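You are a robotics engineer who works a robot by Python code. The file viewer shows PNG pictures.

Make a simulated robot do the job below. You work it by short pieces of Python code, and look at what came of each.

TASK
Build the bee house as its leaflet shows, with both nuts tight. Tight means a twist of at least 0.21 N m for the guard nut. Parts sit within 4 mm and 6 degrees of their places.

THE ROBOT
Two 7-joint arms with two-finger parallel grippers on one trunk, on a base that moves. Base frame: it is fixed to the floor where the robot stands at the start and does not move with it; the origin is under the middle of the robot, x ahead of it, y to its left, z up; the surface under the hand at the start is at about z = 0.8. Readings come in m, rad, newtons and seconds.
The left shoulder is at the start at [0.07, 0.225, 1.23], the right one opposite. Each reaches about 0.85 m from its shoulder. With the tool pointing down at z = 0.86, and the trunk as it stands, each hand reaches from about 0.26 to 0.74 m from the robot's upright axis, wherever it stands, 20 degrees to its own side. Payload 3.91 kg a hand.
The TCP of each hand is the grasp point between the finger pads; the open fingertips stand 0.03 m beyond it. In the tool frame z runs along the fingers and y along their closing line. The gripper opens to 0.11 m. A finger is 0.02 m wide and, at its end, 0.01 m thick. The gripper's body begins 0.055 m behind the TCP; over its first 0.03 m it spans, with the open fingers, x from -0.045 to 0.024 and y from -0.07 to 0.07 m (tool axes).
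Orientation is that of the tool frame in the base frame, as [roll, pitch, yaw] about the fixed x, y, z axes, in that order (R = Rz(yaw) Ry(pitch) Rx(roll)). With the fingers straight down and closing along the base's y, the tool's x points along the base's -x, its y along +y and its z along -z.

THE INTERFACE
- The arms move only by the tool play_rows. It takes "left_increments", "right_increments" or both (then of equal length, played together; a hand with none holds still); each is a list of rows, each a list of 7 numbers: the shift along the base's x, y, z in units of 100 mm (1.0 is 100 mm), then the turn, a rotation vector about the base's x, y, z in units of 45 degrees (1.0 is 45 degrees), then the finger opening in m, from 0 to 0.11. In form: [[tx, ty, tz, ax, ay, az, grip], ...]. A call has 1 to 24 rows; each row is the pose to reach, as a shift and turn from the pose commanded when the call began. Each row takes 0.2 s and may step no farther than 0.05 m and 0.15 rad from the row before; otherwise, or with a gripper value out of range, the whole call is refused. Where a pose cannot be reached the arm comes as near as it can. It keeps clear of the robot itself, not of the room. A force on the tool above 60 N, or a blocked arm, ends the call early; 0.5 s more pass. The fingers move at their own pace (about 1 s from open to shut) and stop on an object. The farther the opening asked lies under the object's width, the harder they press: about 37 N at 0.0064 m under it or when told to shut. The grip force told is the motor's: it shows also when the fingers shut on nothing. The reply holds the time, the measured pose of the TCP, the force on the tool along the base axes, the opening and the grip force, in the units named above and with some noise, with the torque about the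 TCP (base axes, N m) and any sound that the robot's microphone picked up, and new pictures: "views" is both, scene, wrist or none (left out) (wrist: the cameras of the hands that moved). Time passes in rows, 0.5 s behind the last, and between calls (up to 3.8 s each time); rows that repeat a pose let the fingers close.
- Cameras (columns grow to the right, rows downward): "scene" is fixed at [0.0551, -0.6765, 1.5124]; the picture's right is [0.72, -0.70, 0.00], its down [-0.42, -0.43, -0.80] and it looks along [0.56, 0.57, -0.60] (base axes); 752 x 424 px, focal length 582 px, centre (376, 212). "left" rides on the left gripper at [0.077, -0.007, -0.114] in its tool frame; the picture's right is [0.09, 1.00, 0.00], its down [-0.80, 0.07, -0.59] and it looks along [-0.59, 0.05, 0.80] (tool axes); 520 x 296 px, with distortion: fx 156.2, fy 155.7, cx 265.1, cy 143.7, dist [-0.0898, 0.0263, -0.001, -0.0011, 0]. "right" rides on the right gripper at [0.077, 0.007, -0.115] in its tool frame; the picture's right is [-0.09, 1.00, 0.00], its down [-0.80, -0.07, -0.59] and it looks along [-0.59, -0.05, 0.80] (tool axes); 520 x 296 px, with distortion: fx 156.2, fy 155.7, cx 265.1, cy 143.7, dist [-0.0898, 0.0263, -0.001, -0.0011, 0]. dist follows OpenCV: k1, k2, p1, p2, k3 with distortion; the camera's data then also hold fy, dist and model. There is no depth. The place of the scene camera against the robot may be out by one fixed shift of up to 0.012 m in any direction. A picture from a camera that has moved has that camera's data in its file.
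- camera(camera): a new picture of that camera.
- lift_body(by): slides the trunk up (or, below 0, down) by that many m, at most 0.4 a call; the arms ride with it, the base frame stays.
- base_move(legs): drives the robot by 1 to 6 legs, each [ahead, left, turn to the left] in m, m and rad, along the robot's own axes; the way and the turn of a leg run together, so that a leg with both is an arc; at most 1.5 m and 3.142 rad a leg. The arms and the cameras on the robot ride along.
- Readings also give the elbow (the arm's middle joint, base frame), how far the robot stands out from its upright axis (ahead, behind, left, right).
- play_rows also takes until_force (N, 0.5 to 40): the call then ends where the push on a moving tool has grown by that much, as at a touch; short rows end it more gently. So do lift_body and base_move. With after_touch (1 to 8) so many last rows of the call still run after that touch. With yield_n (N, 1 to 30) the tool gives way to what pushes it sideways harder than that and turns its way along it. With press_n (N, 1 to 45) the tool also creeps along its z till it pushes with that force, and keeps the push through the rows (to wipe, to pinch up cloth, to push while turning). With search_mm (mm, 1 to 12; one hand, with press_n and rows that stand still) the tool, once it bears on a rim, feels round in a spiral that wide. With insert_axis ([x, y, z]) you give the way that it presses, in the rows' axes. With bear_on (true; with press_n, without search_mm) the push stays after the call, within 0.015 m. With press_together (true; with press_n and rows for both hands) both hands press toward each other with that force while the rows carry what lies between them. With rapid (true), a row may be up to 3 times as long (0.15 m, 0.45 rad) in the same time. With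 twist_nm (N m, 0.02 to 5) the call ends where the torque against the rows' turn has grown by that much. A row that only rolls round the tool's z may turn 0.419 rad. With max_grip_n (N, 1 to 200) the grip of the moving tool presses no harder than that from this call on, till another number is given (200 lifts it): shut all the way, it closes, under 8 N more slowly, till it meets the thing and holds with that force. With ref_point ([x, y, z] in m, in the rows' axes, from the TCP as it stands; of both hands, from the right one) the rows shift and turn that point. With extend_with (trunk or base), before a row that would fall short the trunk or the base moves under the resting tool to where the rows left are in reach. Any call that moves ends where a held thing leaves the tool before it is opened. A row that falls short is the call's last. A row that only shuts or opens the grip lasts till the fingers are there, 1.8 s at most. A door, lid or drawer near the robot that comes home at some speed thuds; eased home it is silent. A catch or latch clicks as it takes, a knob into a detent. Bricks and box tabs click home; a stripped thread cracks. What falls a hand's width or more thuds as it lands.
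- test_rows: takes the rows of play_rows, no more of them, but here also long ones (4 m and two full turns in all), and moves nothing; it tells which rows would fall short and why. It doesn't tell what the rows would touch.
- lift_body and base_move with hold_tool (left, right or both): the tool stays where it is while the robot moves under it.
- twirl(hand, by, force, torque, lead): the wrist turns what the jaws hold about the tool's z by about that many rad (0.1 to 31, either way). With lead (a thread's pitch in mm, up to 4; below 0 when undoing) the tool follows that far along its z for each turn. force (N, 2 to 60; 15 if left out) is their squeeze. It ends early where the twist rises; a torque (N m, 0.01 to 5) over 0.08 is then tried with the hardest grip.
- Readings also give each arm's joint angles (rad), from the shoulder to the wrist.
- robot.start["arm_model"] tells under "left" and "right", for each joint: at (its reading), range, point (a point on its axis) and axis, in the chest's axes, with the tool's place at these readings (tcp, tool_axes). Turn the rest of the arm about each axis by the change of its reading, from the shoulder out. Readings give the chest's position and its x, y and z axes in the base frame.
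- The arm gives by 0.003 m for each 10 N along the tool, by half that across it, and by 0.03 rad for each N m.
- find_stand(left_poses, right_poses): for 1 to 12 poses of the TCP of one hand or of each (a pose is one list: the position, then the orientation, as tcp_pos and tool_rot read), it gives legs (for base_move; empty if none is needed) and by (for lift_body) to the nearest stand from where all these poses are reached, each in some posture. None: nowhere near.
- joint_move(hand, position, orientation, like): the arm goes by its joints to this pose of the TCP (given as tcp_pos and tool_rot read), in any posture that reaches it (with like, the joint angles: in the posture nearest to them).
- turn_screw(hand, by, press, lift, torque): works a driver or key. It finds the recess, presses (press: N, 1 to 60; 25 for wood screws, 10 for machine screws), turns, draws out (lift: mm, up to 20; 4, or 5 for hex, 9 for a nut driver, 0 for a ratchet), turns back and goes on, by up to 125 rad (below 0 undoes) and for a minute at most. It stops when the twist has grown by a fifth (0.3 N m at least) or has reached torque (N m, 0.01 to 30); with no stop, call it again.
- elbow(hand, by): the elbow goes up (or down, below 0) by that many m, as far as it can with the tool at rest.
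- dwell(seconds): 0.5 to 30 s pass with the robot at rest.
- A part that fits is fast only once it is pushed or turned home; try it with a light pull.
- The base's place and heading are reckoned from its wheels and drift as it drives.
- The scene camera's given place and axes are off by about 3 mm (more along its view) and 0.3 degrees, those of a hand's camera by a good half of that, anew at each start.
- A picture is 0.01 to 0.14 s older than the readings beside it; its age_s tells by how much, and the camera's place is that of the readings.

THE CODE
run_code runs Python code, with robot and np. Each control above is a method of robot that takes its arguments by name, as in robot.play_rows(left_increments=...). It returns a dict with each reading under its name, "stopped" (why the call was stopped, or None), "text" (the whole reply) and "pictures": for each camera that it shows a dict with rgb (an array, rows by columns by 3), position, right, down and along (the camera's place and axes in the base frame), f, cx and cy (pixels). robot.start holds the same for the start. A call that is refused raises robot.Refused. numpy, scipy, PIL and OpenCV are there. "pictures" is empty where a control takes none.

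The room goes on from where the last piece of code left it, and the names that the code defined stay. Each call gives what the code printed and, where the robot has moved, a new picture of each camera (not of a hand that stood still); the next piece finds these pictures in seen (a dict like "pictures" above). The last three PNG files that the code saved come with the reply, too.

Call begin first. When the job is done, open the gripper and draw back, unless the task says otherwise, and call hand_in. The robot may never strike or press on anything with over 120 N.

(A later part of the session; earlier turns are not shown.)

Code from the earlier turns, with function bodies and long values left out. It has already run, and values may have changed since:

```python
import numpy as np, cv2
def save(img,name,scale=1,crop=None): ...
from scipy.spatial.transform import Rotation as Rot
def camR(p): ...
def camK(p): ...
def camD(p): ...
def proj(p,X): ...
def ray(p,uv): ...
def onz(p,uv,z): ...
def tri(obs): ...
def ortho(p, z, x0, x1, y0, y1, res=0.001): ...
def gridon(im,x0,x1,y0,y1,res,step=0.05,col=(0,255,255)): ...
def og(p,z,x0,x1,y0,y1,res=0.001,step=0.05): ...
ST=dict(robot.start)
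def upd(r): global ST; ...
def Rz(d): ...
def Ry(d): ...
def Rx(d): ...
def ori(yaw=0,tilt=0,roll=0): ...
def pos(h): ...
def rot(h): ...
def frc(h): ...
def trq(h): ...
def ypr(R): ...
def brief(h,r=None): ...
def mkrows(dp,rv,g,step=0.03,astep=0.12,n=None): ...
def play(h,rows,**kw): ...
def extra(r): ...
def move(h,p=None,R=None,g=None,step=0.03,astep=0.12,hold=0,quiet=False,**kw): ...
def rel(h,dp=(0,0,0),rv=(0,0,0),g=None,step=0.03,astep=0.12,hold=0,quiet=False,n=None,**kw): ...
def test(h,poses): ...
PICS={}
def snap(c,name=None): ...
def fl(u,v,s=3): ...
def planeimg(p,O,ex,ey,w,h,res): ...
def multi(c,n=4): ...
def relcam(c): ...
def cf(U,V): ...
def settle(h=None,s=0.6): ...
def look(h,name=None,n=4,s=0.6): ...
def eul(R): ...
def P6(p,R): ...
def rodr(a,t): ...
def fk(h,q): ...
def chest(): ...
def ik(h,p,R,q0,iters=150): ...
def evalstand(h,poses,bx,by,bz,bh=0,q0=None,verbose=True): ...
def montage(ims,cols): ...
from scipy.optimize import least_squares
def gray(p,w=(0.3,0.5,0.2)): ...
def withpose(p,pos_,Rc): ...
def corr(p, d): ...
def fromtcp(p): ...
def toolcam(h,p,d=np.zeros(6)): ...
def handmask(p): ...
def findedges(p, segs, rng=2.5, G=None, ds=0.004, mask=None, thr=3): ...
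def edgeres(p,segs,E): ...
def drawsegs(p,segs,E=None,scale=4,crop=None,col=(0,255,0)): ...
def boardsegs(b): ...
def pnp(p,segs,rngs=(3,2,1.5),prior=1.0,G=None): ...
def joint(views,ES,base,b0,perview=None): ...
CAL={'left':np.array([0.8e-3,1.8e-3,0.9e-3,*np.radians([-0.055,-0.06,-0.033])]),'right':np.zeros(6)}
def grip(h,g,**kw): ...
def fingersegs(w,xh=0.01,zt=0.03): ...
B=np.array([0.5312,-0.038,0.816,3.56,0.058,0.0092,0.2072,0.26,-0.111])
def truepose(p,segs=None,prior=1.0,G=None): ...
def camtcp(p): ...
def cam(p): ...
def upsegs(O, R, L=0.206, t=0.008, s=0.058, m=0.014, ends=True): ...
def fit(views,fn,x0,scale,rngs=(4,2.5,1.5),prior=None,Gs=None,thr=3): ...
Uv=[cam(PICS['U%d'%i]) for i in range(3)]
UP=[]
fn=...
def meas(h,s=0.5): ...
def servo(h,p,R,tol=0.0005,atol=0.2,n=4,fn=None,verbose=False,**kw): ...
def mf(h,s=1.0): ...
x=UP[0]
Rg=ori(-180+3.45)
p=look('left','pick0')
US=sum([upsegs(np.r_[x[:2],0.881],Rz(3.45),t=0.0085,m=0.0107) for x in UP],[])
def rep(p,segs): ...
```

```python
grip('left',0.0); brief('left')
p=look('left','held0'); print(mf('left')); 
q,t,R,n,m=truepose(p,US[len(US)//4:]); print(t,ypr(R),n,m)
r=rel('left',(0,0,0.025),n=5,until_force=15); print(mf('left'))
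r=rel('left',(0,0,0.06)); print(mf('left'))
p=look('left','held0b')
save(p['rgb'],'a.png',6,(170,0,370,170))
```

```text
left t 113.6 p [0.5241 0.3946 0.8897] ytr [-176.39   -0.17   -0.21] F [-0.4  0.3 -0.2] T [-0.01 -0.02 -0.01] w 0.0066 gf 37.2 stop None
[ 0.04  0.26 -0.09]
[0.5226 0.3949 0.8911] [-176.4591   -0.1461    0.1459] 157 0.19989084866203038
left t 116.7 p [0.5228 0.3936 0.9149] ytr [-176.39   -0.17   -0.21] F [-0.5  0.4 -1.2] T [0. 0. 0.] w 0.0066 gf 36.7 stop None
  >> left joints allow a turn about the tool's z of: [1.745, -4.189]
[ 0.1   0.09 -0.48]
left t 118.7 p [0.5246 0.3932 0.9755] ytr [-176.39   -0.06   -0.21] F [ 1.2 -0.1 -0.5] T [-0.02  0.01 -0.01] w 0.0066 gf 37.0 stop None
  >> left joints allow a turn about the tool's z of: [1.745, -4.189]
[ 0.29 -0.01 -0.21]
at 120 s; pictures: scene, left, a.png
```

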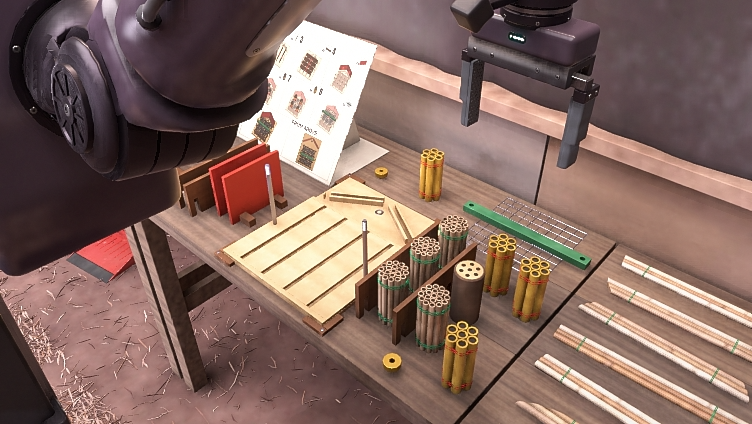

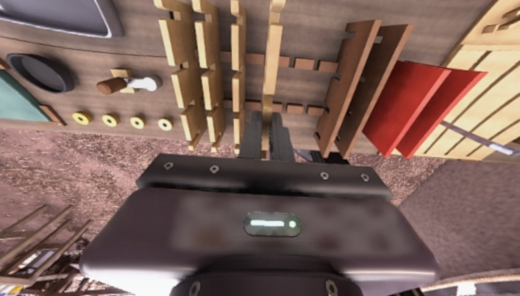

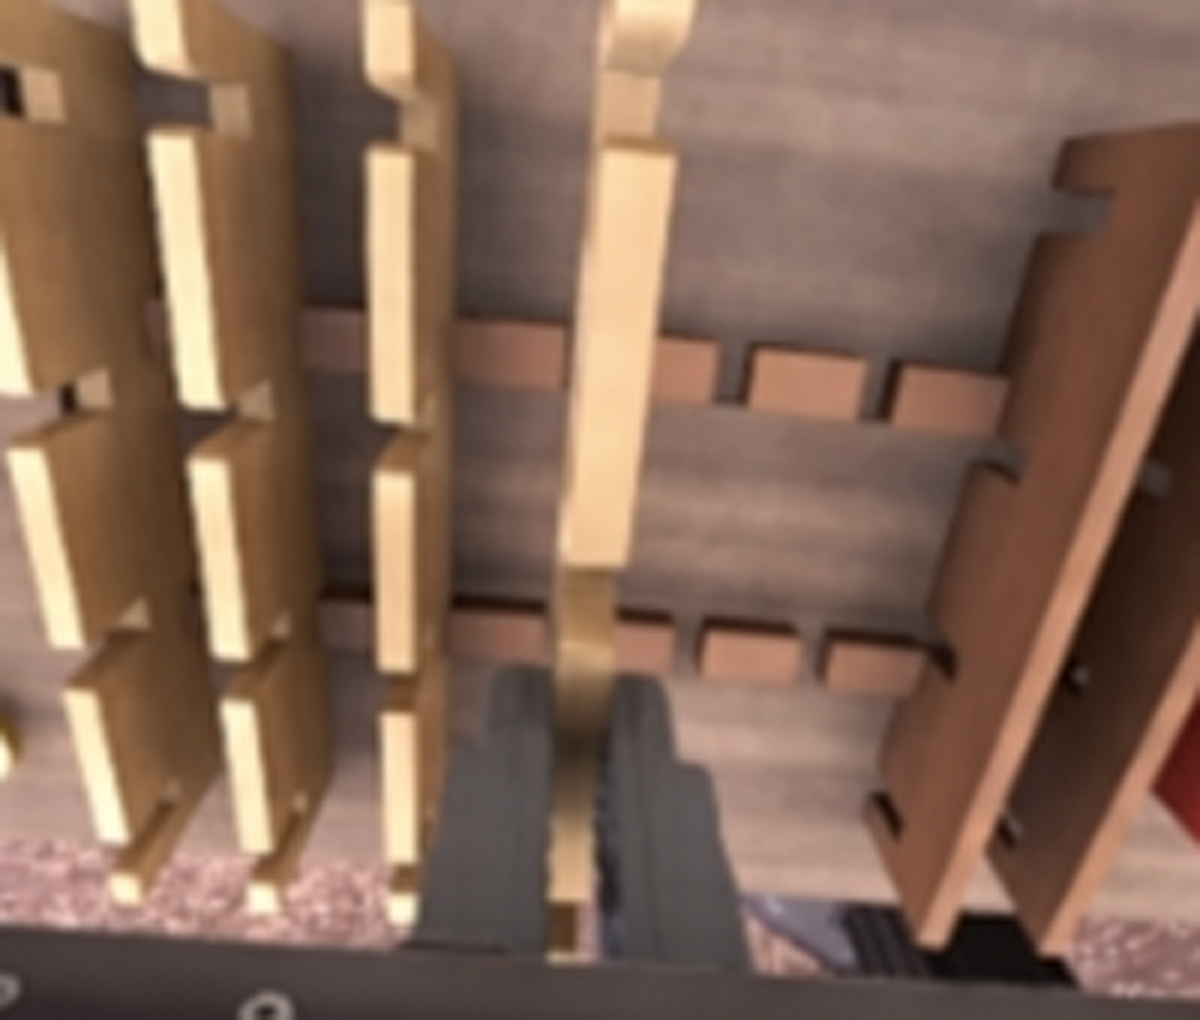

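```python
FLIP=np.diag([1.,-1,-1])
def nomask(p):
    M=np.ones(p['rgb'].shape[:2],np.uint8); cv2.fillConvexPoly(M,np.array([[135,156],[385,163],[450,296],[70,296]],np.int32),0); return M
def inhand_up(p,x0=(0,0,0.010)):
    tc=toolcam(p['cam'],p,CAL[p['cam']])
    def fn(x):
        S=upsegs(x[:3],Rz(x[3])@Ry(x[4])@FLIP,t=x[5],m=0.0109)
        return [s for s in S if (s[0][0]+s[1][0])/2>0.027 or (abs(s[0][0]-s[1][0])<0.001 and s[0][0]<-0.02 and s[0][0]>-0.04)]
    x=np.r_[x0,0,0,0.0083]; xp=x.copy(); scale=np.array([.002,.002,.001,1,0.2,0.001])
    for rg in(3,2,1.5):
        E=findedges(tc,fn(x),rg,mask=nomask(p),ds=0.002)
        x=least_squares(lambda x:np.r_[edgeres(tc,fn(x),E),0.3*(x-xp)/scale],x,loss='soft_l1',f_scale=0.3,x_scale=scale).x
    print('in hand',np.round(x[:3]*1e3,2),'yaw,pitch',np.round(x[3:5],2),'t',round(x[5]*1e3,2),len(E),np.median(np.abs(edgeres(tc,fn(x),E))).round(2))
    return x,drawsegs(tc,fn(x),E,6,(220,0,320,170))
IH,im=inhand_up(PICS['held0b'],(-0.0014,0,0.010)); IH2,im2=inhand_up(PICS['held0'],(-0.0014,0,0.010))
def bpt(u,v,z): 
    return np.r_[(B[:3]+Rz(B[3])@np.array([u,v,0]))[:2],z]
Rg=ori(-180+B[3])
move('left',[0.52,0.30,1.03],Rg,quiet=True); move('left',[0.52,0.2,1.075],Rg,quiet=True)
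move('left',bpt(0,-0.029,1.075),Rg,quiet=True)
move('left',bpt(0,-0.029,0.925),Rg)
p=look('left','over0')
save(np.hstack([im,im2]),'a.png')
q,t,R,n,m=truepose(p); print(t,ypr(R),n,m)
save(drawsegs(q,boardsegs(B),None,5,(120,0,420,170)),'b.png')
```

```text
in hand [-1.36 -0.52 10.03] yaw,pitch [ 0.25 -0.3 ] t 9.25 57 0.13
in hand [-1.15  0.3   9.87] yaw,pitch [ 0.01 -0.12] t 8.22 58 0.1
left t 127.8 p [ 0.5313 -0.0662  0.9229] ytr [-176.45   -0.     -0.32] F [ 0.6  0.6 -0.4] T [-0.02  0.    0.  ] w 0.0066 gf 37.4 stop None
  >> left joints allow a turn about the tool's z of: [3.316, -3.142]
[ 0.5295 -0.0673  0.9237] [-176.3877   -0.1066   -0.3852] 355 0.09880011738282472
at 128 s; pictures: scene, left, a.png, b.png
```

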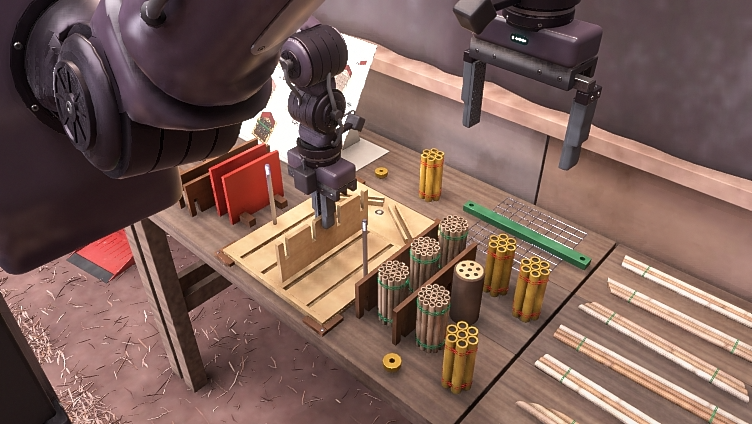

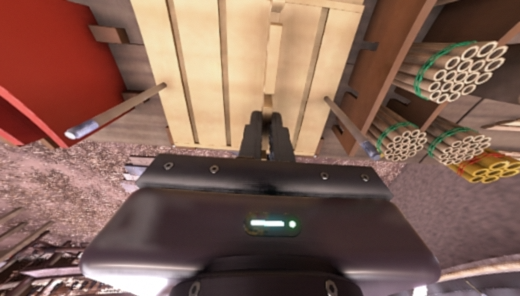

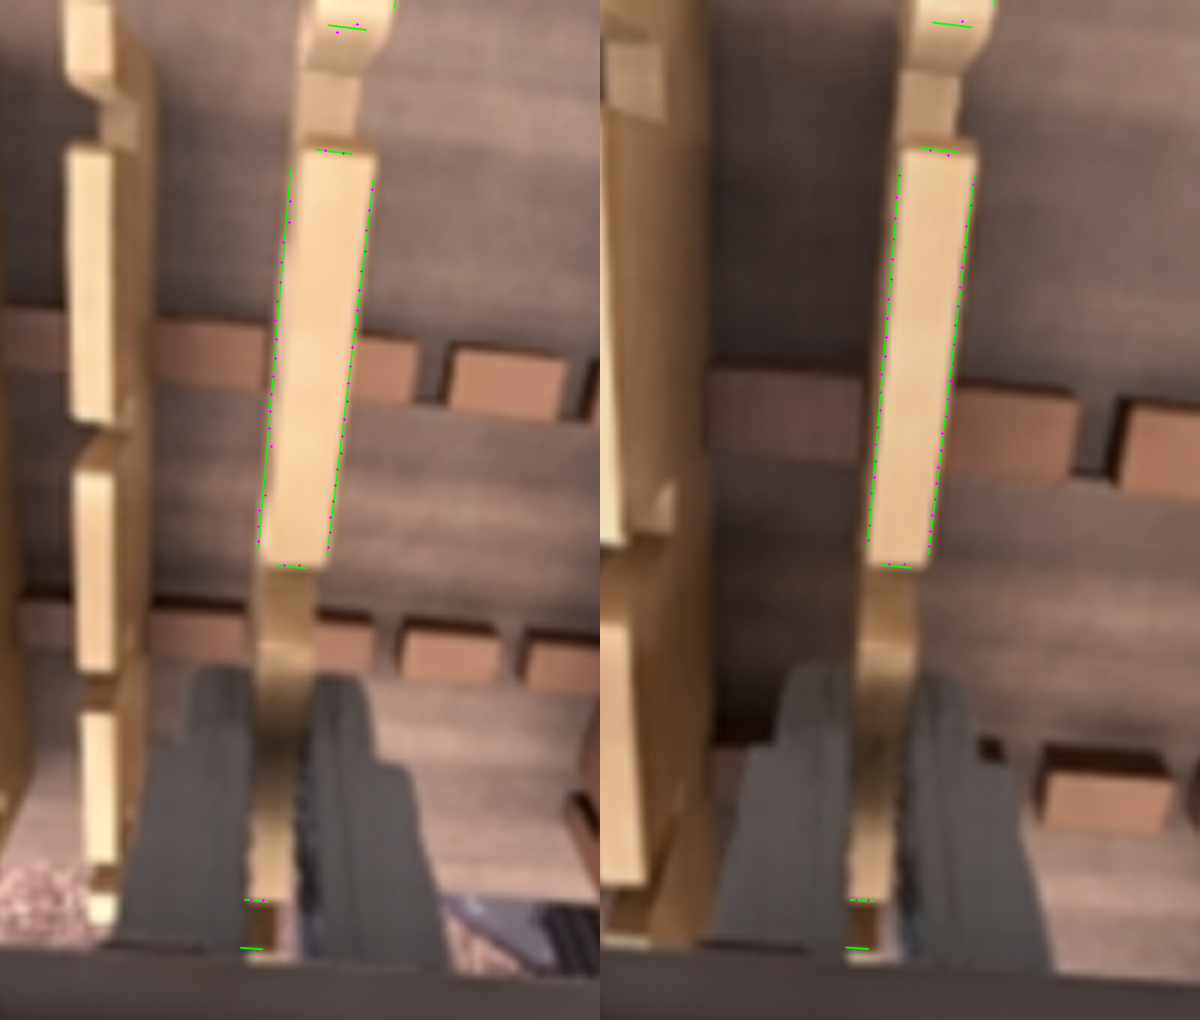

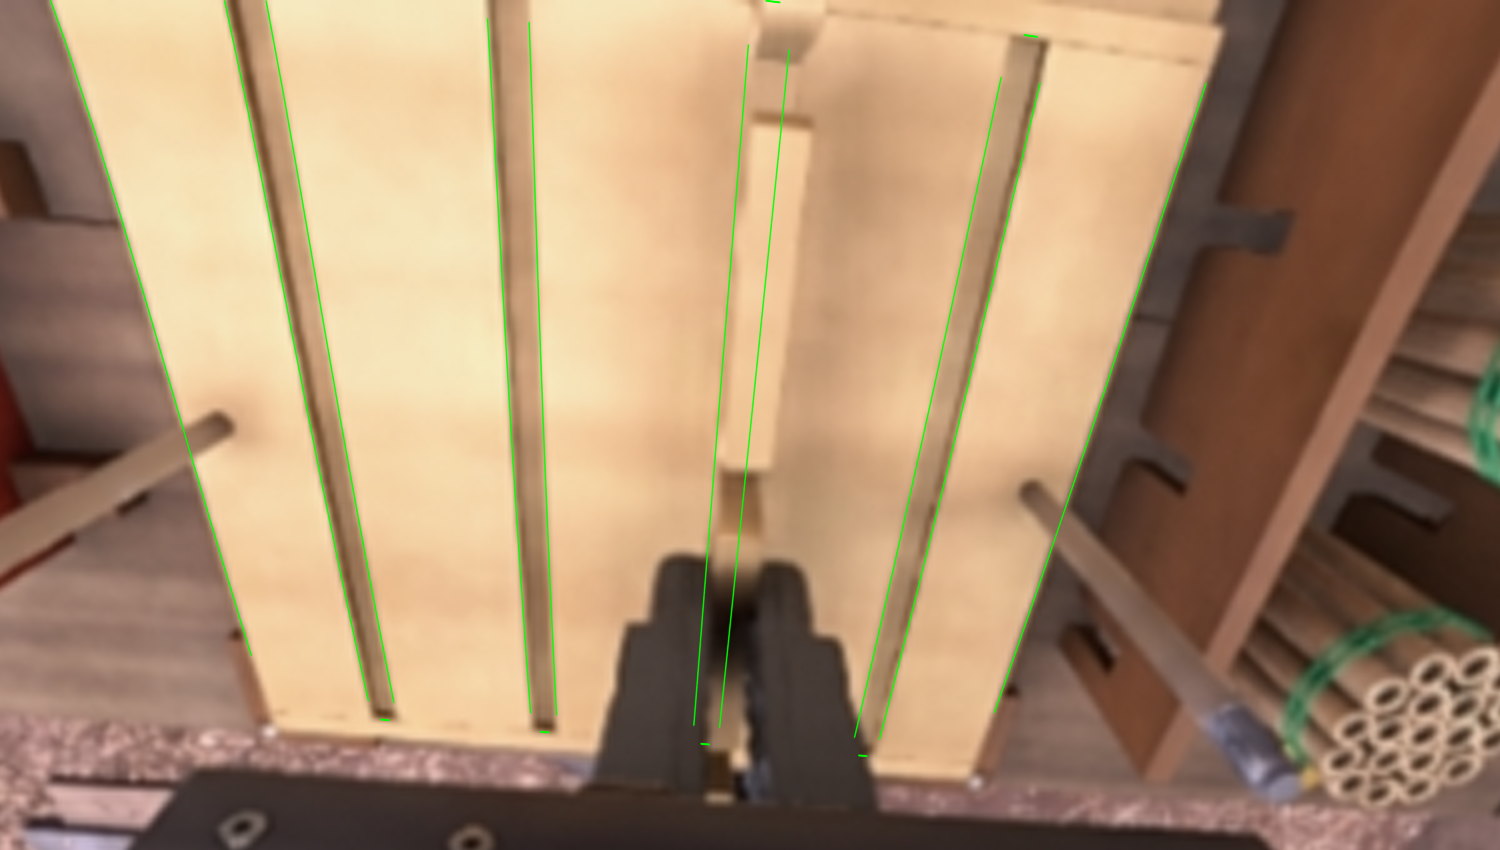

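```python
OCC=[]   # boxes in the base frame: (centre,R,half sizes)
HELD={'left':[], 'right':[]}  # boxes in the tool frame
SG=np.array([[a,b,c] for a in(-1,1) for b in(-1,1) for c in(-1,1)],float)
def fillbox(M,p,c,R,hs,grow=2):
    # split long boxes for the lens distortion
    for k in range(4):
        cc=np.array(c)+R[:,0]*hs[0]*(k-1.5)/2; P=cc+(SG*np.array([hs[0]/4,hs[1],hs[2]]))@R.T
        cz=(P-p['position'])@camR(p).T
        P=P[(cz[:,2]>0.01)&(cz[:,0]**2+cz[:,1]**2<7*cz[:,2]**2)]
        if len(P)<3: continue
        H=cv2.convexHull(proj(p,P).round().astype(np.int32)); cv2.fillConvexPoly(M,H,0); cv2.polylines(M,[H],True,0,grow)
def fullmask(p,q,occ=True):
    M=handmask(p)
    if p.get('cam') in HELD:
        tc=toolcam(p['cam'],p,CAL[p['cam']])
        for b in HELD[p['cam']]: fillbox(M,tc,*b)
    if occ:
        for b in OCC: fillbox(M,q,*b)
    return M
def truepose(p,segs=None,prior=1.0,G=None,segs2=None,show=False):
    h=p['cam']; pc=corr(p,CAL[h]); S=boardsegs(B) if segs is None else segs; S2=segs2 or []
    d=np.zeros(6)
    for rg in(3,2,1.5):
        q=corr(pc,d); E=findedges(q,S,rg,G=G,mask=fullmask(p,q))
        E+=[(k+len(S),t,uv) for k,t,uv in findedges(q,S2,rg,G=G,mask=fullmask(p,q,False))]
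        d=least_squares(lambda d:np.r_[edgeres(corr(pc,d),S+S2,E),prior*d[:3]/0.002,prior*d[3:]/0.004],d,loss='soft_l1',f_scale=0.3,x_scale=1e-3).x
    q=corr(pc,d); tc=toolcam(h,p,CAL[h]); r=edgeres(q,S+S2,E)
    R=camR(q).T@camR(tc); t=q['position']-R@tc['position']
    p['E']=E; p['S']=S+S2; p['q']=q
    return q,t,R,len(E),np.median(np.abs(r))
REF2=[]
LAST={}
def vis(h,n=3):
    p=look(h,n=n,s=0.5); q,t,R,ne,m=truepose(p,segs2=REF2); LAST[h]=p
    if ne<60 or m>0.3: print('  weak fit',ne,m)
    return t,R
def showfit(h,name='a.png',extra=[],crop=(120,0,420,170),scale=5):
    p=LAST[h]; save(drawsegs(p['q'],p['S']+extra,p['E'],scale,crop),name)
def inboard(X): return Rz(B[3]).T@(np.array(X)-np.r_[B[:2],0])
def partpose(t,R,ih):
    # ih=(point in tool, part axes in tool)
    return t+R@ih[0], R@ih[1]
def report(h,ih,t,R,tag=''):
    P,Rp=partpose(t,R,ih); print(tag,'part uvz',np.round(inboard(P)*1e3,2),'rot',np.round(Rot.from_matrix(Rz(B[3]).T@Rp).as_euler('ZYX',degrees=True),2))
def vservo(h,ih,P,Rp,tol=0.0003,atol=0.12,n=8,gain=0.8,ztol=0.001,rtol=0.35,fn=None):
    for i in range(n+1):
        t,R=(fn or vis)(h); Pm,Rm=partpose(t,R,ih); dp=np.array(P)-Pm; rv=np.degrees(Rot.from_matrix(Rp@Rm.T).as_rotvec())
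        print('  err',np.round(dp*1e3,2),np.round(rv,2))
        if (np.abs(dp[:2]).max()<tol and abs(dp[2])<ztol and abs(rv[2])<atol and np.abs(rv[:2]).max()<rtol) or i==n: break
        g=1 if np.abs(dp).max()>0.003 else gain
        dt=dp*g+np.cross(np.radians(rv*g),t-Pm)
        r=rel(h,dt,rv*g,quiet=True)
        if r['stopped']: print(r['stopped']); break
    return t,R
def ih_up(x,H=0.080):
    Rp=Rz(x[3])@Ry(x[4])@FLIP; return (x[:3]+Rp@np.array([0,0,-H]),Rp)
ih=ih_up(IH2); HELD['left']=[(ih[0]+ih[1]@[0,0,0.04],ih[1],(0.104,0.005,0.04))]
t,R=vservo('left',ih,bpt(0,-0.029,0.819),Rz(B[3]))
showfit('left')
```

```text
err [  4.76   0.05 -14.94] [-0.3  -0.05 -0.06]
  err [ 0.38 -0.17 -0.67] [ 0.33 -0.12 -0.08]
  err [-0.33 -0.16 -0.33] [0.05 0.01 0.28]
  err [-0.28 -0.4   0.43] [0.03 0.01 0.31]
  err [-0.33 -0.14  0.29] [-0.06 -0.09 -0.21]
  err [0.78 0.13 0.12] [-0.06 -0.08 -0.21]
  err [-0.42 -0.38 -1.08] [-0.05 -0.04 -0.18]
  err [-0.5  -0.23 -0.22] [-0.07 -0.15  0.3 ]
  err [-0.43 -0.07  0.52] [0.18 0.2  0.3 ]
at 137 s; pictures: scene, left, a.png
```

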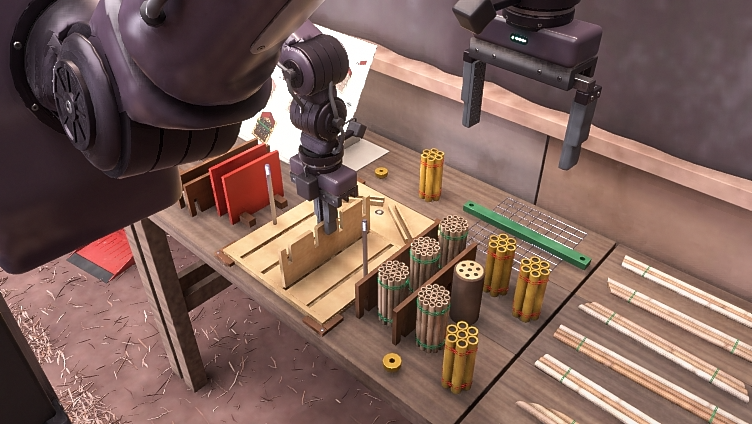

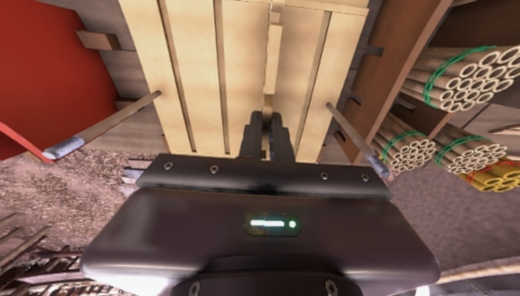

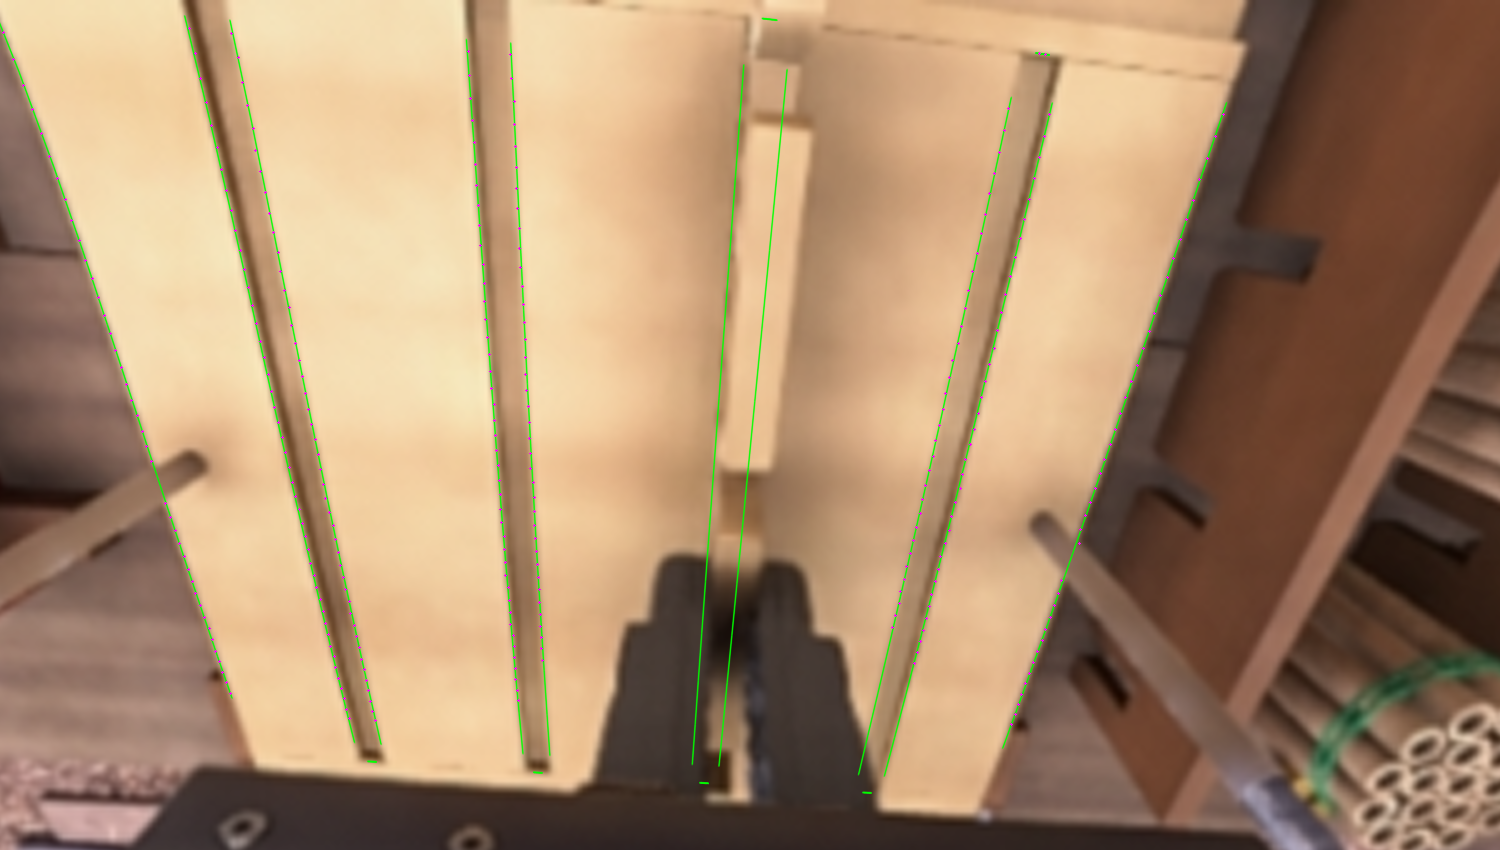

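```python
def handmask(p):
    M=np.ones(p['rgb'].shape[:2],np.uint8)
    if p.get('cam','scene')=='scene': return M
    tc=toolcam(p['cam'],p,CAL[p['cam']]); w=p['grip']/2
    for s in(1,-1):
        P=[[x,s*y,z] for x in(-0.012,0.012) for y,z in[(w-0.002,0.032),(w+0.012,0.032),(w-0.002,-0.055),(w+0.019,-0.055),(w+0.017,0.012)]]
        cv2.fillConvexPoly(M,cv2.convexHull(proj(tc,P).astype(np.int32)),0)
    a,b=(150,164) if p['cam']=='left' else (164,150)
    cv2.fillConvexPoly(M,np.array([[138,a],[380,b],[450,296],[70,296]],np.int32),0)
    M[:1]=0;M[-1:]=0;M[:,:1]=0;M[:,-1:]=0
    return M
report('left',ih,*vis('left'))
r=rel('left',(0,0,-0.012),n=12,until_force=4)
print(mf('left'),trq('left')); report('left',ih,*vis('left'))
showfit('left')
```

```text
part uvz [  0.45 -28.99 818.5 ] rot [-0.29 -0.18 -0.18]
left t 140.5 p [ 0.535  -0.0672  0.8982] ytr [-176.79   -0.11    0.32] F [-2.3 -0.6  1.1] T [ 0.    0.03 -0.01] w 0.0066 gf 36.8 stop None
  >> left joints allow a turn about the tool's z of: [3.142, -3.316]
[-2.76 -0.77  1.48] [-0.04  0.03  0.03]
 part uvz [ -0.03 -29.34 808.69] rot [-0.26 -0.08 -0.28]
at 142 s; pictures: scene, left, a.png
```

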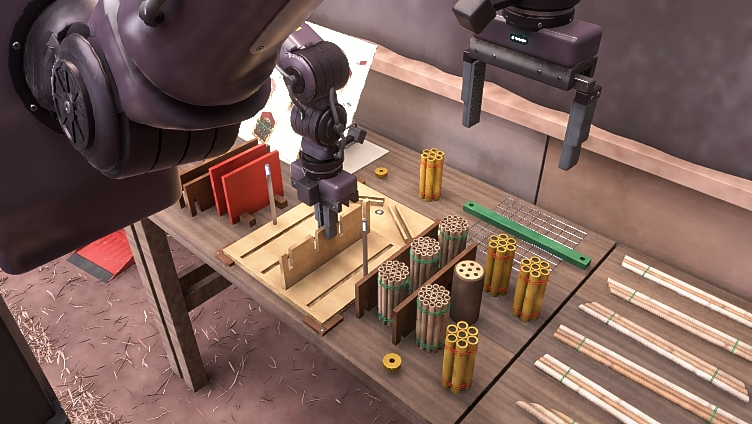

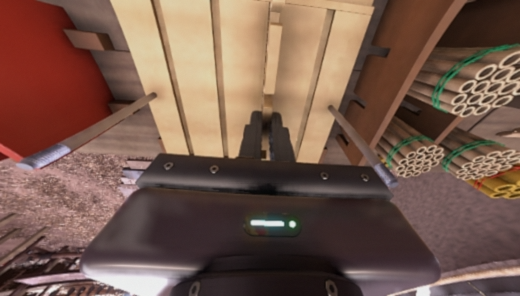

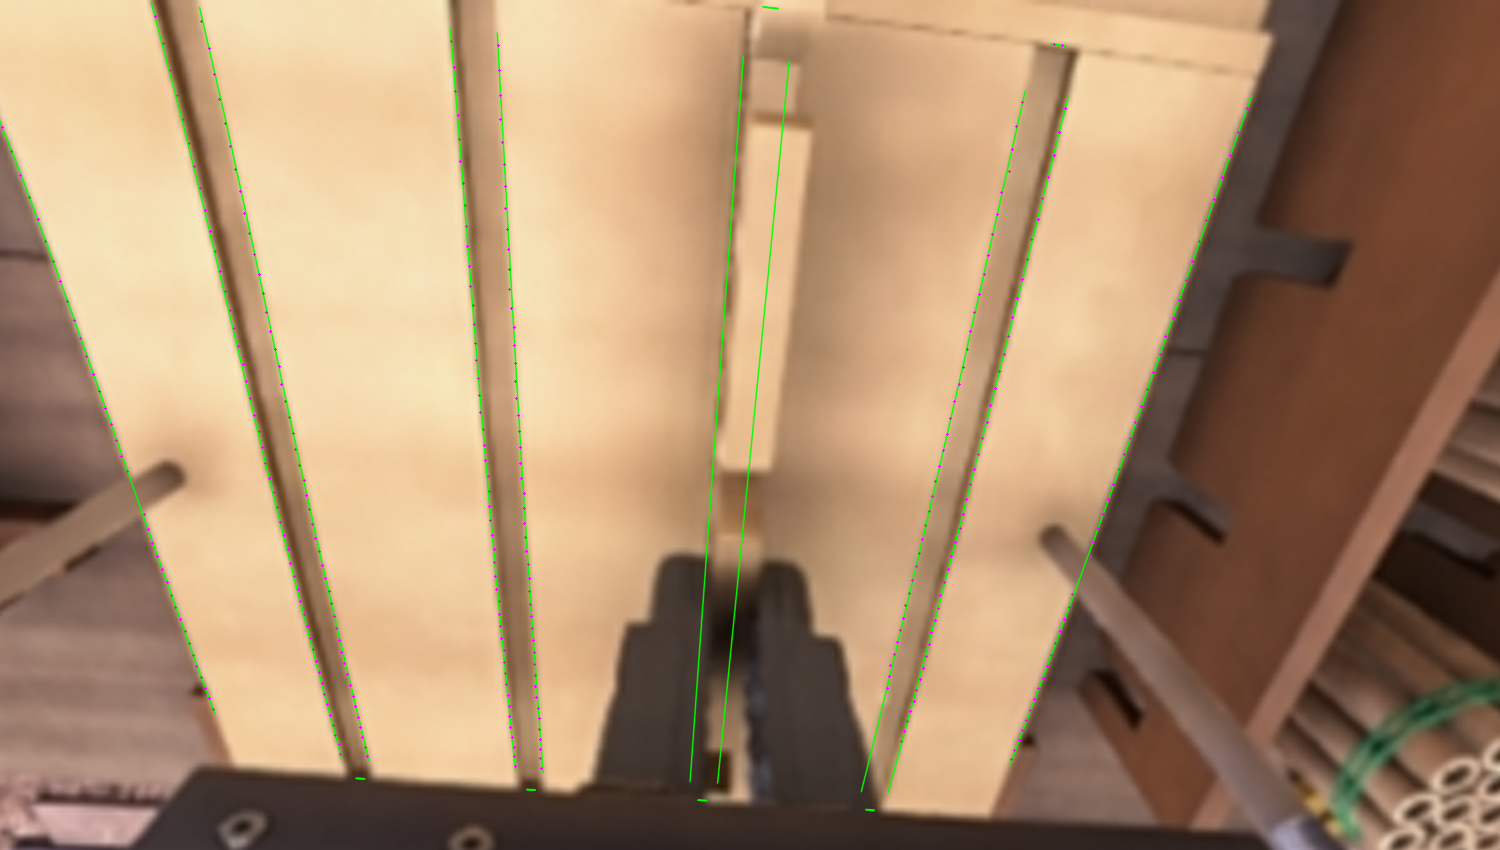

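```python
rel('left',(-0.0007,0,0),quiet=True)
r=rel('left',(0,0,-0.005),n=5,until_force=8)
print(mf('left'),trq('left')); report('left',ih,*vis('left'))
```

```text
left t 143.5 p [ 0.535  -0.0675  0.8982] ytr [-176.73   -0.06    0.09] F [-0.5  0.1 -0.9] T [0.02 0.06 0.06] w 0.0066 gf 37.1 stop stopped in row 3 (left hand): the force on the tool changed by as much as was asked; the commanded pose now lies on the row's line, as far along as the tool got
  >> left joints allow a turn about the tool's z of: [3.142, -3.316] | stopped in row 3 (left hand): the force on the tool changed by as much as was asked; the commanded pose now lies on the row's line, as far along as the tool got
[-0.87  0.3  -0.55] [0.03 0.07 0.06]
 part uvz [ -0.06 -29.54 808.76] rot [-0.21 -0.09 -0.14]
at 145 s; pictures: scene
```

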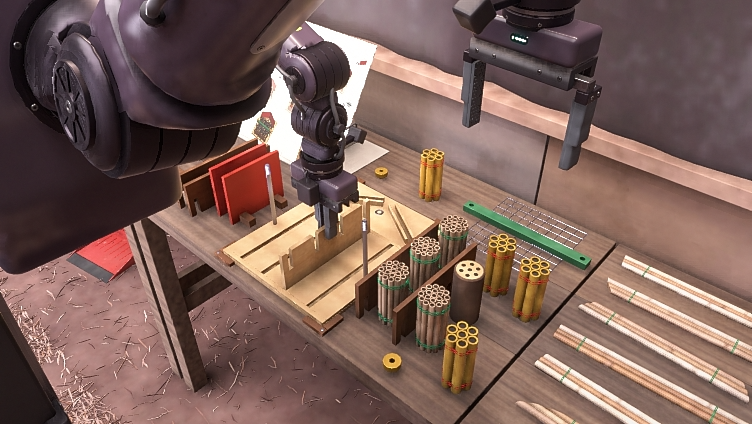

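```python
def release(h,g,up=0.05):
    grip(h,g); HELD[h]=[]; rel(h,(0,0,up),until_force=6,quiet=True); brief(h)
release('left',0.020)
ZU=0.8887
def placed_up(v):
    O=bpt(0,v,ZU); OCC.append((O-[0,0,0.036],Rz(B[3]),(0.104,0.0045,0.037)))
placed_up(-0.029)
move('left',bpt(0.01,-0.0,1.0),Rg,g=0.028,quiet=True)
t,R=vis('left')
x,Es,m=fit([LAST['left']['q']],lambda x:upsegs(x[:3],Rz(x[3]),t=0.0085,m=0.0107),np.r_[bpt(0,-0.029,ZU),B[3]],[.002,.002,.002,1]); print(inboard(x[:3]),x[3]-B[3],m)
showfit('left','b.png',upsegs(x[:3],Rz(x[3]),t=0.0085,m=0.0107))
def racksegs(ks): return sum([upsegs(np.r_[UP[k][:2],0.881],Rz(3.45),t=0.0085,m=0.0107) for k in ks],[])
def pick_up(k):
    h='left'; x=UP[k]; Rr=ori(-180+3.45); S=racksegs(range(k,4))
    move(h,[0.53,0.25,1.0],Rr,g=0.028,quiet=True); move(h,[x[0],x[1],0.95],Rr,quiet=True)
    def fn(h):
        p=look(h,n=3,s=0.5); q,t,R,ne,m=truepose(p,S); LAST[h]=p; return t,R
    vservo(h,(np.zeros(3),np.eye(3)),[x[0],x[1],0.92],Rr,tol=0.001,atol=0.5,ztol=0.002,fn=fn,n=3)
    r=rel(h,(0,0,-0.029),until_force=5,quiet=True)
    if r['stopped']: print(r['stopped']); return
    t,R=vservo(h,(np.zeros(3),np.eye(3)),[x[0],x[1],0.891],Rr,tol=0.0008,atol=0.4,fn=fn,n=3)
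    grip(h,0.0); brief(h)
    p=look(h,'held'); x0=R.T@(np.r_[x[:2],0.881]-t); print(x0)
    IH,im=inhand_up(p,x0); save(im,'a.png')
    rel(h,(0,0,0.025),n=5,until_force=15,quiet=True); rel(h,(0,0,0.06))
    ih=ih_up(IH); HELD[h]=[(ih[0]+ih[1]@[0,0,0.04],ih[1],(0.104,0.005,0.04))]
    return ih
ih=pick_up(1)
```

```text
left t 148.3 p [ 0.5351 -0.0667  0.9475] ytr [-176.68   -0.11    0.09] F [ 0.1  0.3 -0.1] T [-0.01 -0.04 -0.01] w 0.02 gf 0.1 stop None
[ 0.0003 -0.0291  0.889 ] -0.4073222074597953 0.2018656172723504
  err [  2.22  -0.58 -30.43] [ 0.02 -0.19 -0.33]
  err [-0.62 -0.73  0.96] [-0.32  0.17  0.19]
  err [-1.59 -0.01  0.58] [-0.26  0.03  0.14]
  err [-0.52 -0.47  0.57] [0.58 0.01 0.1 ]
  err [ 0.64 -0.2  -0.24] [-0.12 -0.02  0.14]
left t 162.1 p [0.5184 0.4347 0.8913] ytr [-176.22    0.17   -0.21] F [ 0.5 -0.4 -0.5] T [-0.02  0.01 -0.04] w 0.0068 gf 36.9 stop None
[0.0006 0.0003 0.0102]
in hand [ 1.16  0.25 10.62] yaw,pitch [ 0.29 -1.14] t 8.31 58 0.1
left t 165.0 p [0.5176 0.4325 0.9761] ytr [-176.22   -0.06   -0.21] F [ 0.6  0.2 -0.3] T [ 0.02  0.   -0.04] w 0.0068 gf 36.9 stop None
  >> left joints allow a turn about the tool's z of: [1.571, -4.363]
at 165 s; pictures: scene, left, b.png, a.png
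```

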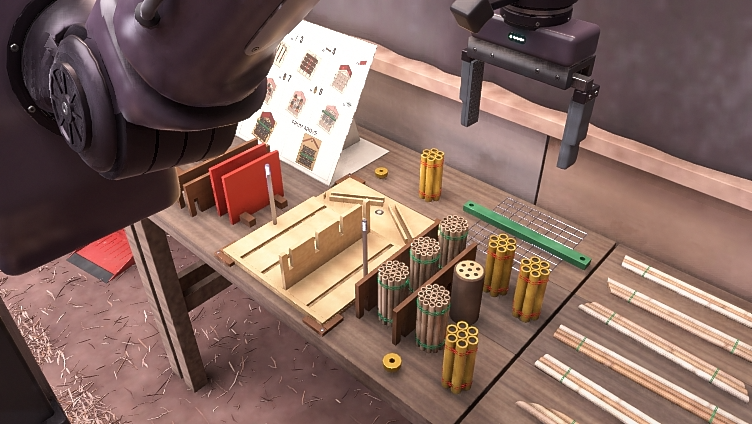

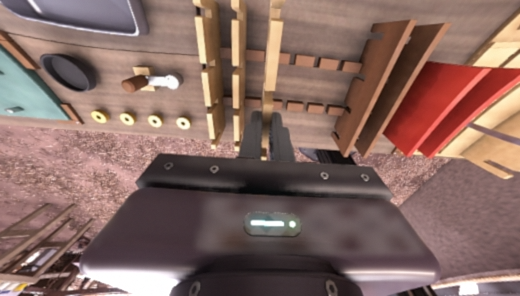

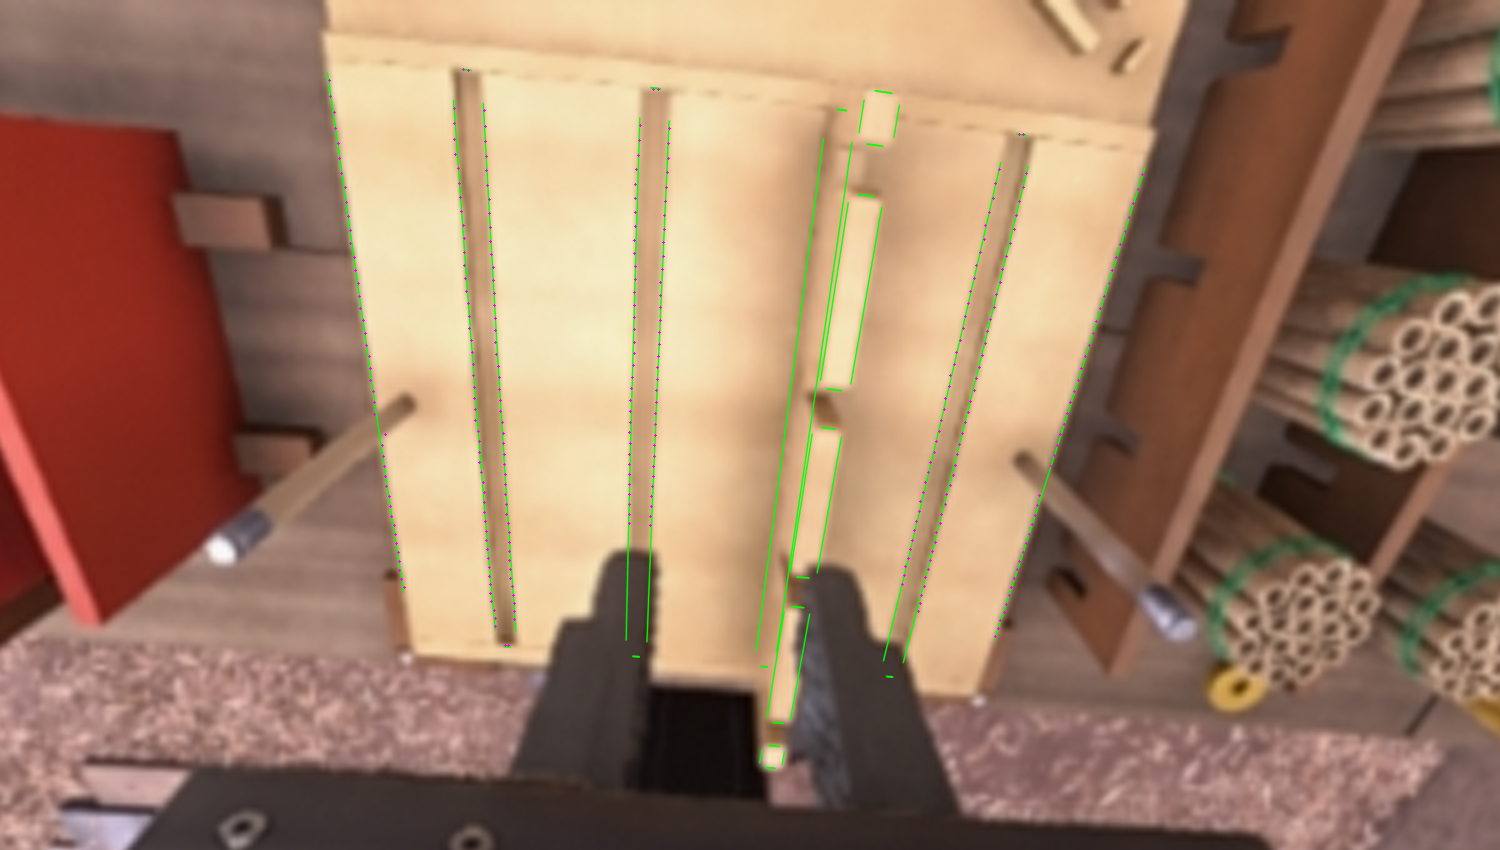

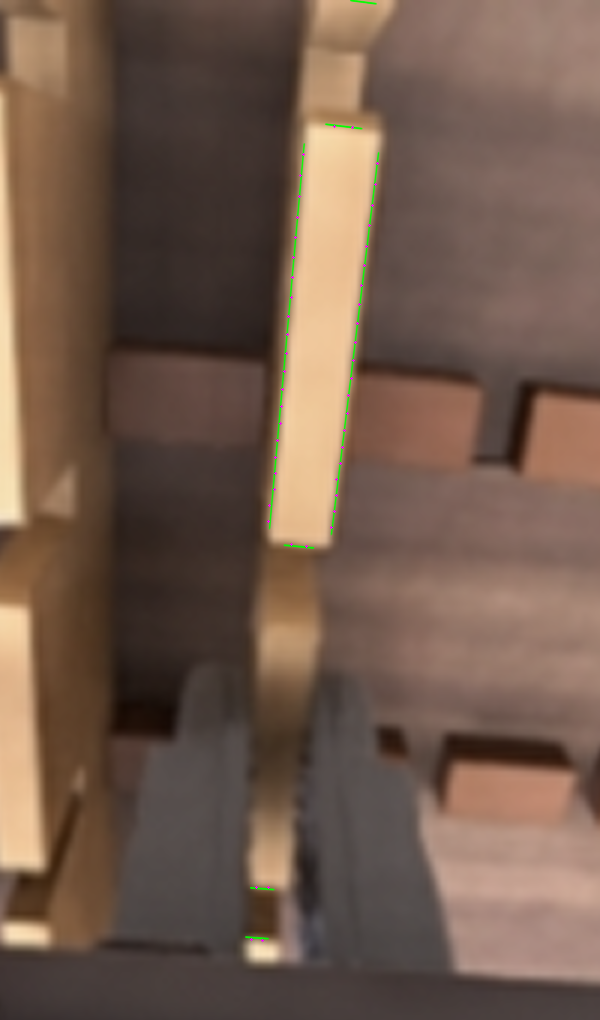

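```python
def inhand_up(p,x0,pitch,yaw0=0,rngs=(3,2,1.5),ypos=None):
    tc=toolcam(p['cam'],p,CAL[p['cam']])
    def fn(x):
        S=upsegs(x[:3],Rz(x[3])@Ry(pitch)@FLIP,t=0.00825,m=0.0109)
        return [s for s in S if (s[0][0]+s[1][0])/2>0.027 or (abs(s[0][0]-s[1][0])<0.001 and s[0][0]<-0.02 and s[0][0]>-0.04)]
    x=np.r_[x0,yaw0]; xp=x.copy(); scale=np.array([.002,.001,.0005,0.5])
    for rg in rngs:
        E=findedges(tc,fn(x),rg,mask=nomask(p),ds=0.002)
        x=least_squares(lambda x:np.r_[edgeres(tc,fn(x),E),0.3*(x-xp)/scale],x,loss='soft_l1',f_scale=0.3,x_scale=scale).x
    print('in hand',np.round(x[:3]*1e3,2),'yaw,pitch',np.round([x[3],pitch],2),len(E),np.median(np.abs(edgeres(tc,fn(x),E))).round(2))
    return np.r_[x,pitch],drawsegs(tc,fn(x),E,6,(220,0,320,170))
def pitch_at_grip(R):
    w=R.T@np.array([0,0,1.]); return np.degrees(np.arctan2(-w[0],-w[2]))
q,t,R,ne,m=truepose(PICS['held'],racksegs([2,3])); print(t,ypr(R),ne,m,pitch_at_grip(R),pitch_at_grip(PICS['held']['R']))
x0=R.T@(np.r_[UP[1][:2],0.881]-t); print(x0)
IH,im=inhand_up(PICS['held'],x0,pitch_at_grip(R))
p=look('left','heldb'); IHb,im2=inhand_up(p,IH[:3],IH[4],rngs=(1,0.8))
q,t,R,ne,m=truepose(PICS['held0'],racksegs([1,2,3])); x0=R.T@(np.r_[UP[0][:2],0.881]-t); print(x0)
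a,_=inhand_up(PICS['held0'],x0,pitch_at_grip(R)); inhand_up(PICS['held0b'],a[:3],a[4],rngs=(1,0.8))
save(np.hstack([im,im2]),'a.png')
```

```text
[0.5176 0.4351 0.8909] [-176.2829    0.0738   -0.1703] 116 0.27615558543827967 0.07378617688501594 0.05729614927771587
[ 0.0011 -0.0003  0.0099]
in hand [ 1.08  0.22 10.32] yaw,pitch [0.24 0.07] 58 0.1
in hand [ 1.05  0.23 10.63] yaw,pitch [0.08 0.07] 40 0.11
[-0.0013 -0.0008  0.01  ]
in hand [-0.98  0.28  9.61] yaw,pitch [ 0.03 -0.17] 60 0.1
in hand [-0.96  0.13  9.33] yaw,pitch [ 0.05 -0.17] 40 0.11
at 166 s; pictures: scene, a.png
```

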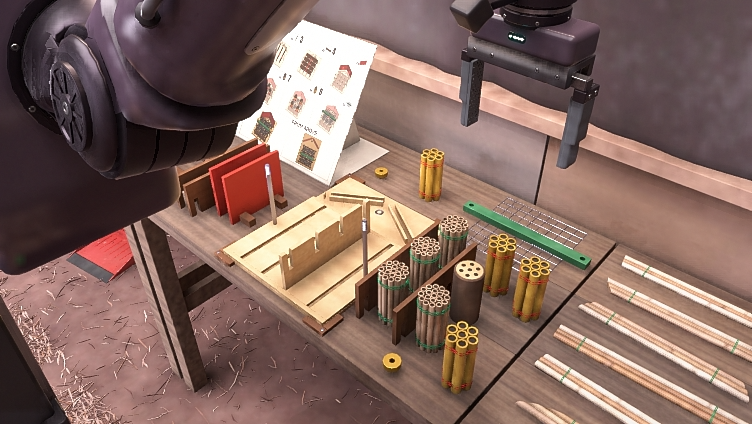

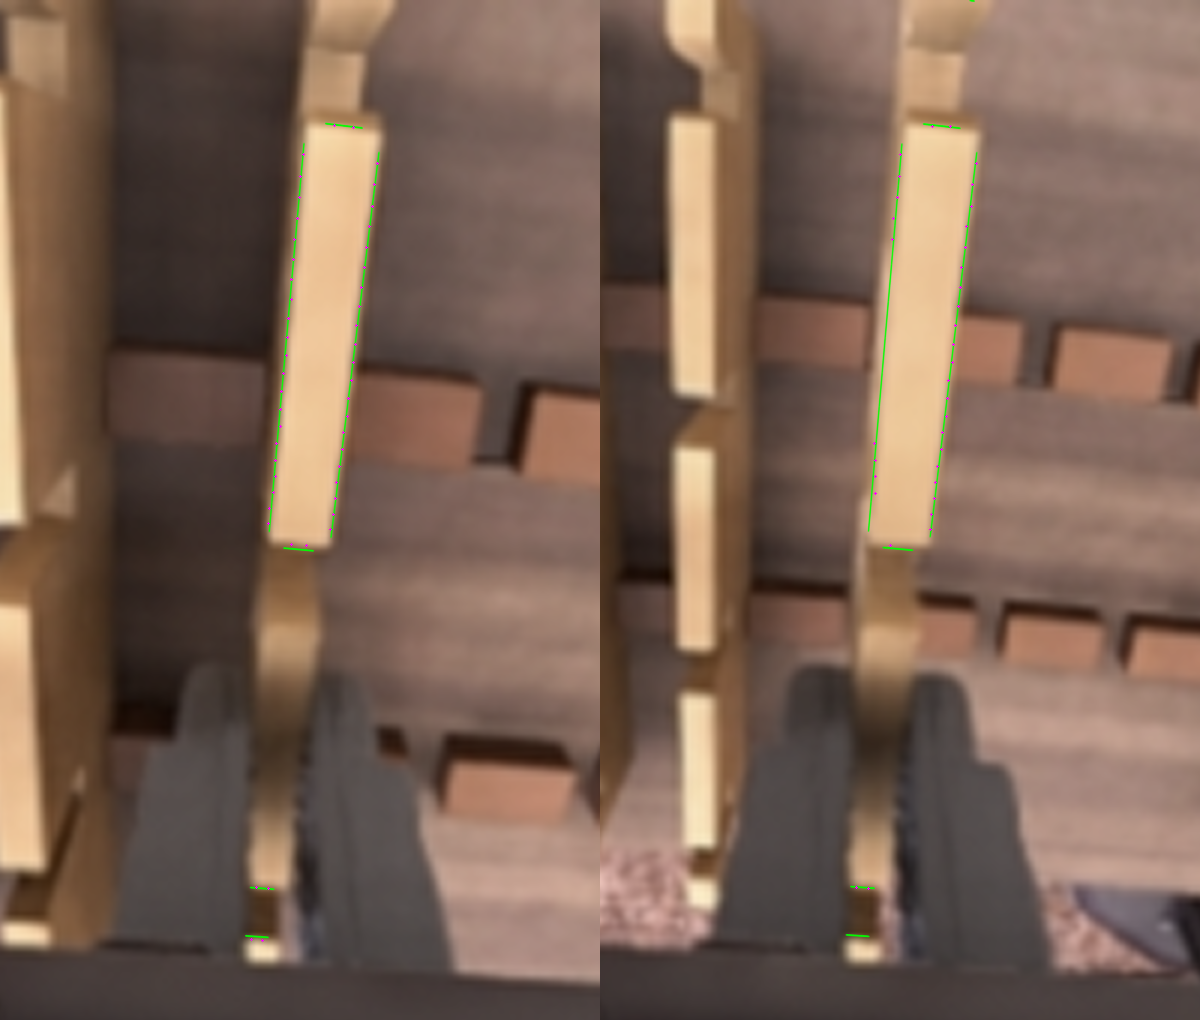

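```python
IH=np.array([0.00107,0.00023,0.0103,0.08,0.07]); ih=ih_up(IH); HELD['left']=[(ih[0]+ih[1]@[0,0,0.04],ih[1],(0.104,0.005,0.04))]
def patch(p,X,r=10,s=12,marks=[]):
    uv=proj(p,X)[0]
    M=np.array([[s,0,r*s-uv[0]*s],[0,s,r*s-uv[1]*s]]); im=cv2.warpAffine(p['rgb'],M,(2*r*s,2*r*s),flags=cv2.INTER_CUBIC)
    cv2.drawMarker(im,(r*s,r*s),(0,255,0),cv2.MARKER_CROSS,10,1)
    for m in marks:
        a=(proj(p,m)-uv)*s+r*s; cv2.polylines(im,[(a*16).astype(np.int32)],False,(0,255,255),1,cv2.LINE_AA,4)
    return im
def circ(c,r,n=25,R=np.eye(3)): 
    a=np.linspace(0,2*np.pi,n); return np.array(c)+r*np.c_[np.cos(a),np.sin(a),0*a]@R.T
occ=OCC; OCC=[]; hl=HELD['left']; HELD['left']=[]
CV={}
for k in ['CL%d'%i for i in range(14)]+['F0','touch1','F40']: CV[k]=truepose(PICS[k])[0]
OCC=occ; HELD['left']=hl
for nm,v in(('a',0.118),('b',-0.118)):
    ims=[]
    for k,q in CV.items():
        X=bpt(0,v,0.95); uv=proj(q,X)[0]
        if 5<uv[0]<515 and 3<uv[1]<290 and (handmask(PICS[k])[int(uv[1]),int(uv[0])] or k in('F0','touch1','F40')):
            im=patch(q,X,14,10,[circ(X,0.003),circ(X-[0,0,0.02],0.003),circ(X-[0,0,0.05],0.003)]); cv2.putText(im,k,(3,14),0,0.5,(255,255,0),1); ims.append(im)
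    save(montage(ims,5),nm+'.png')
```

```text
at 166 s; pictures: a.png, b.png
```

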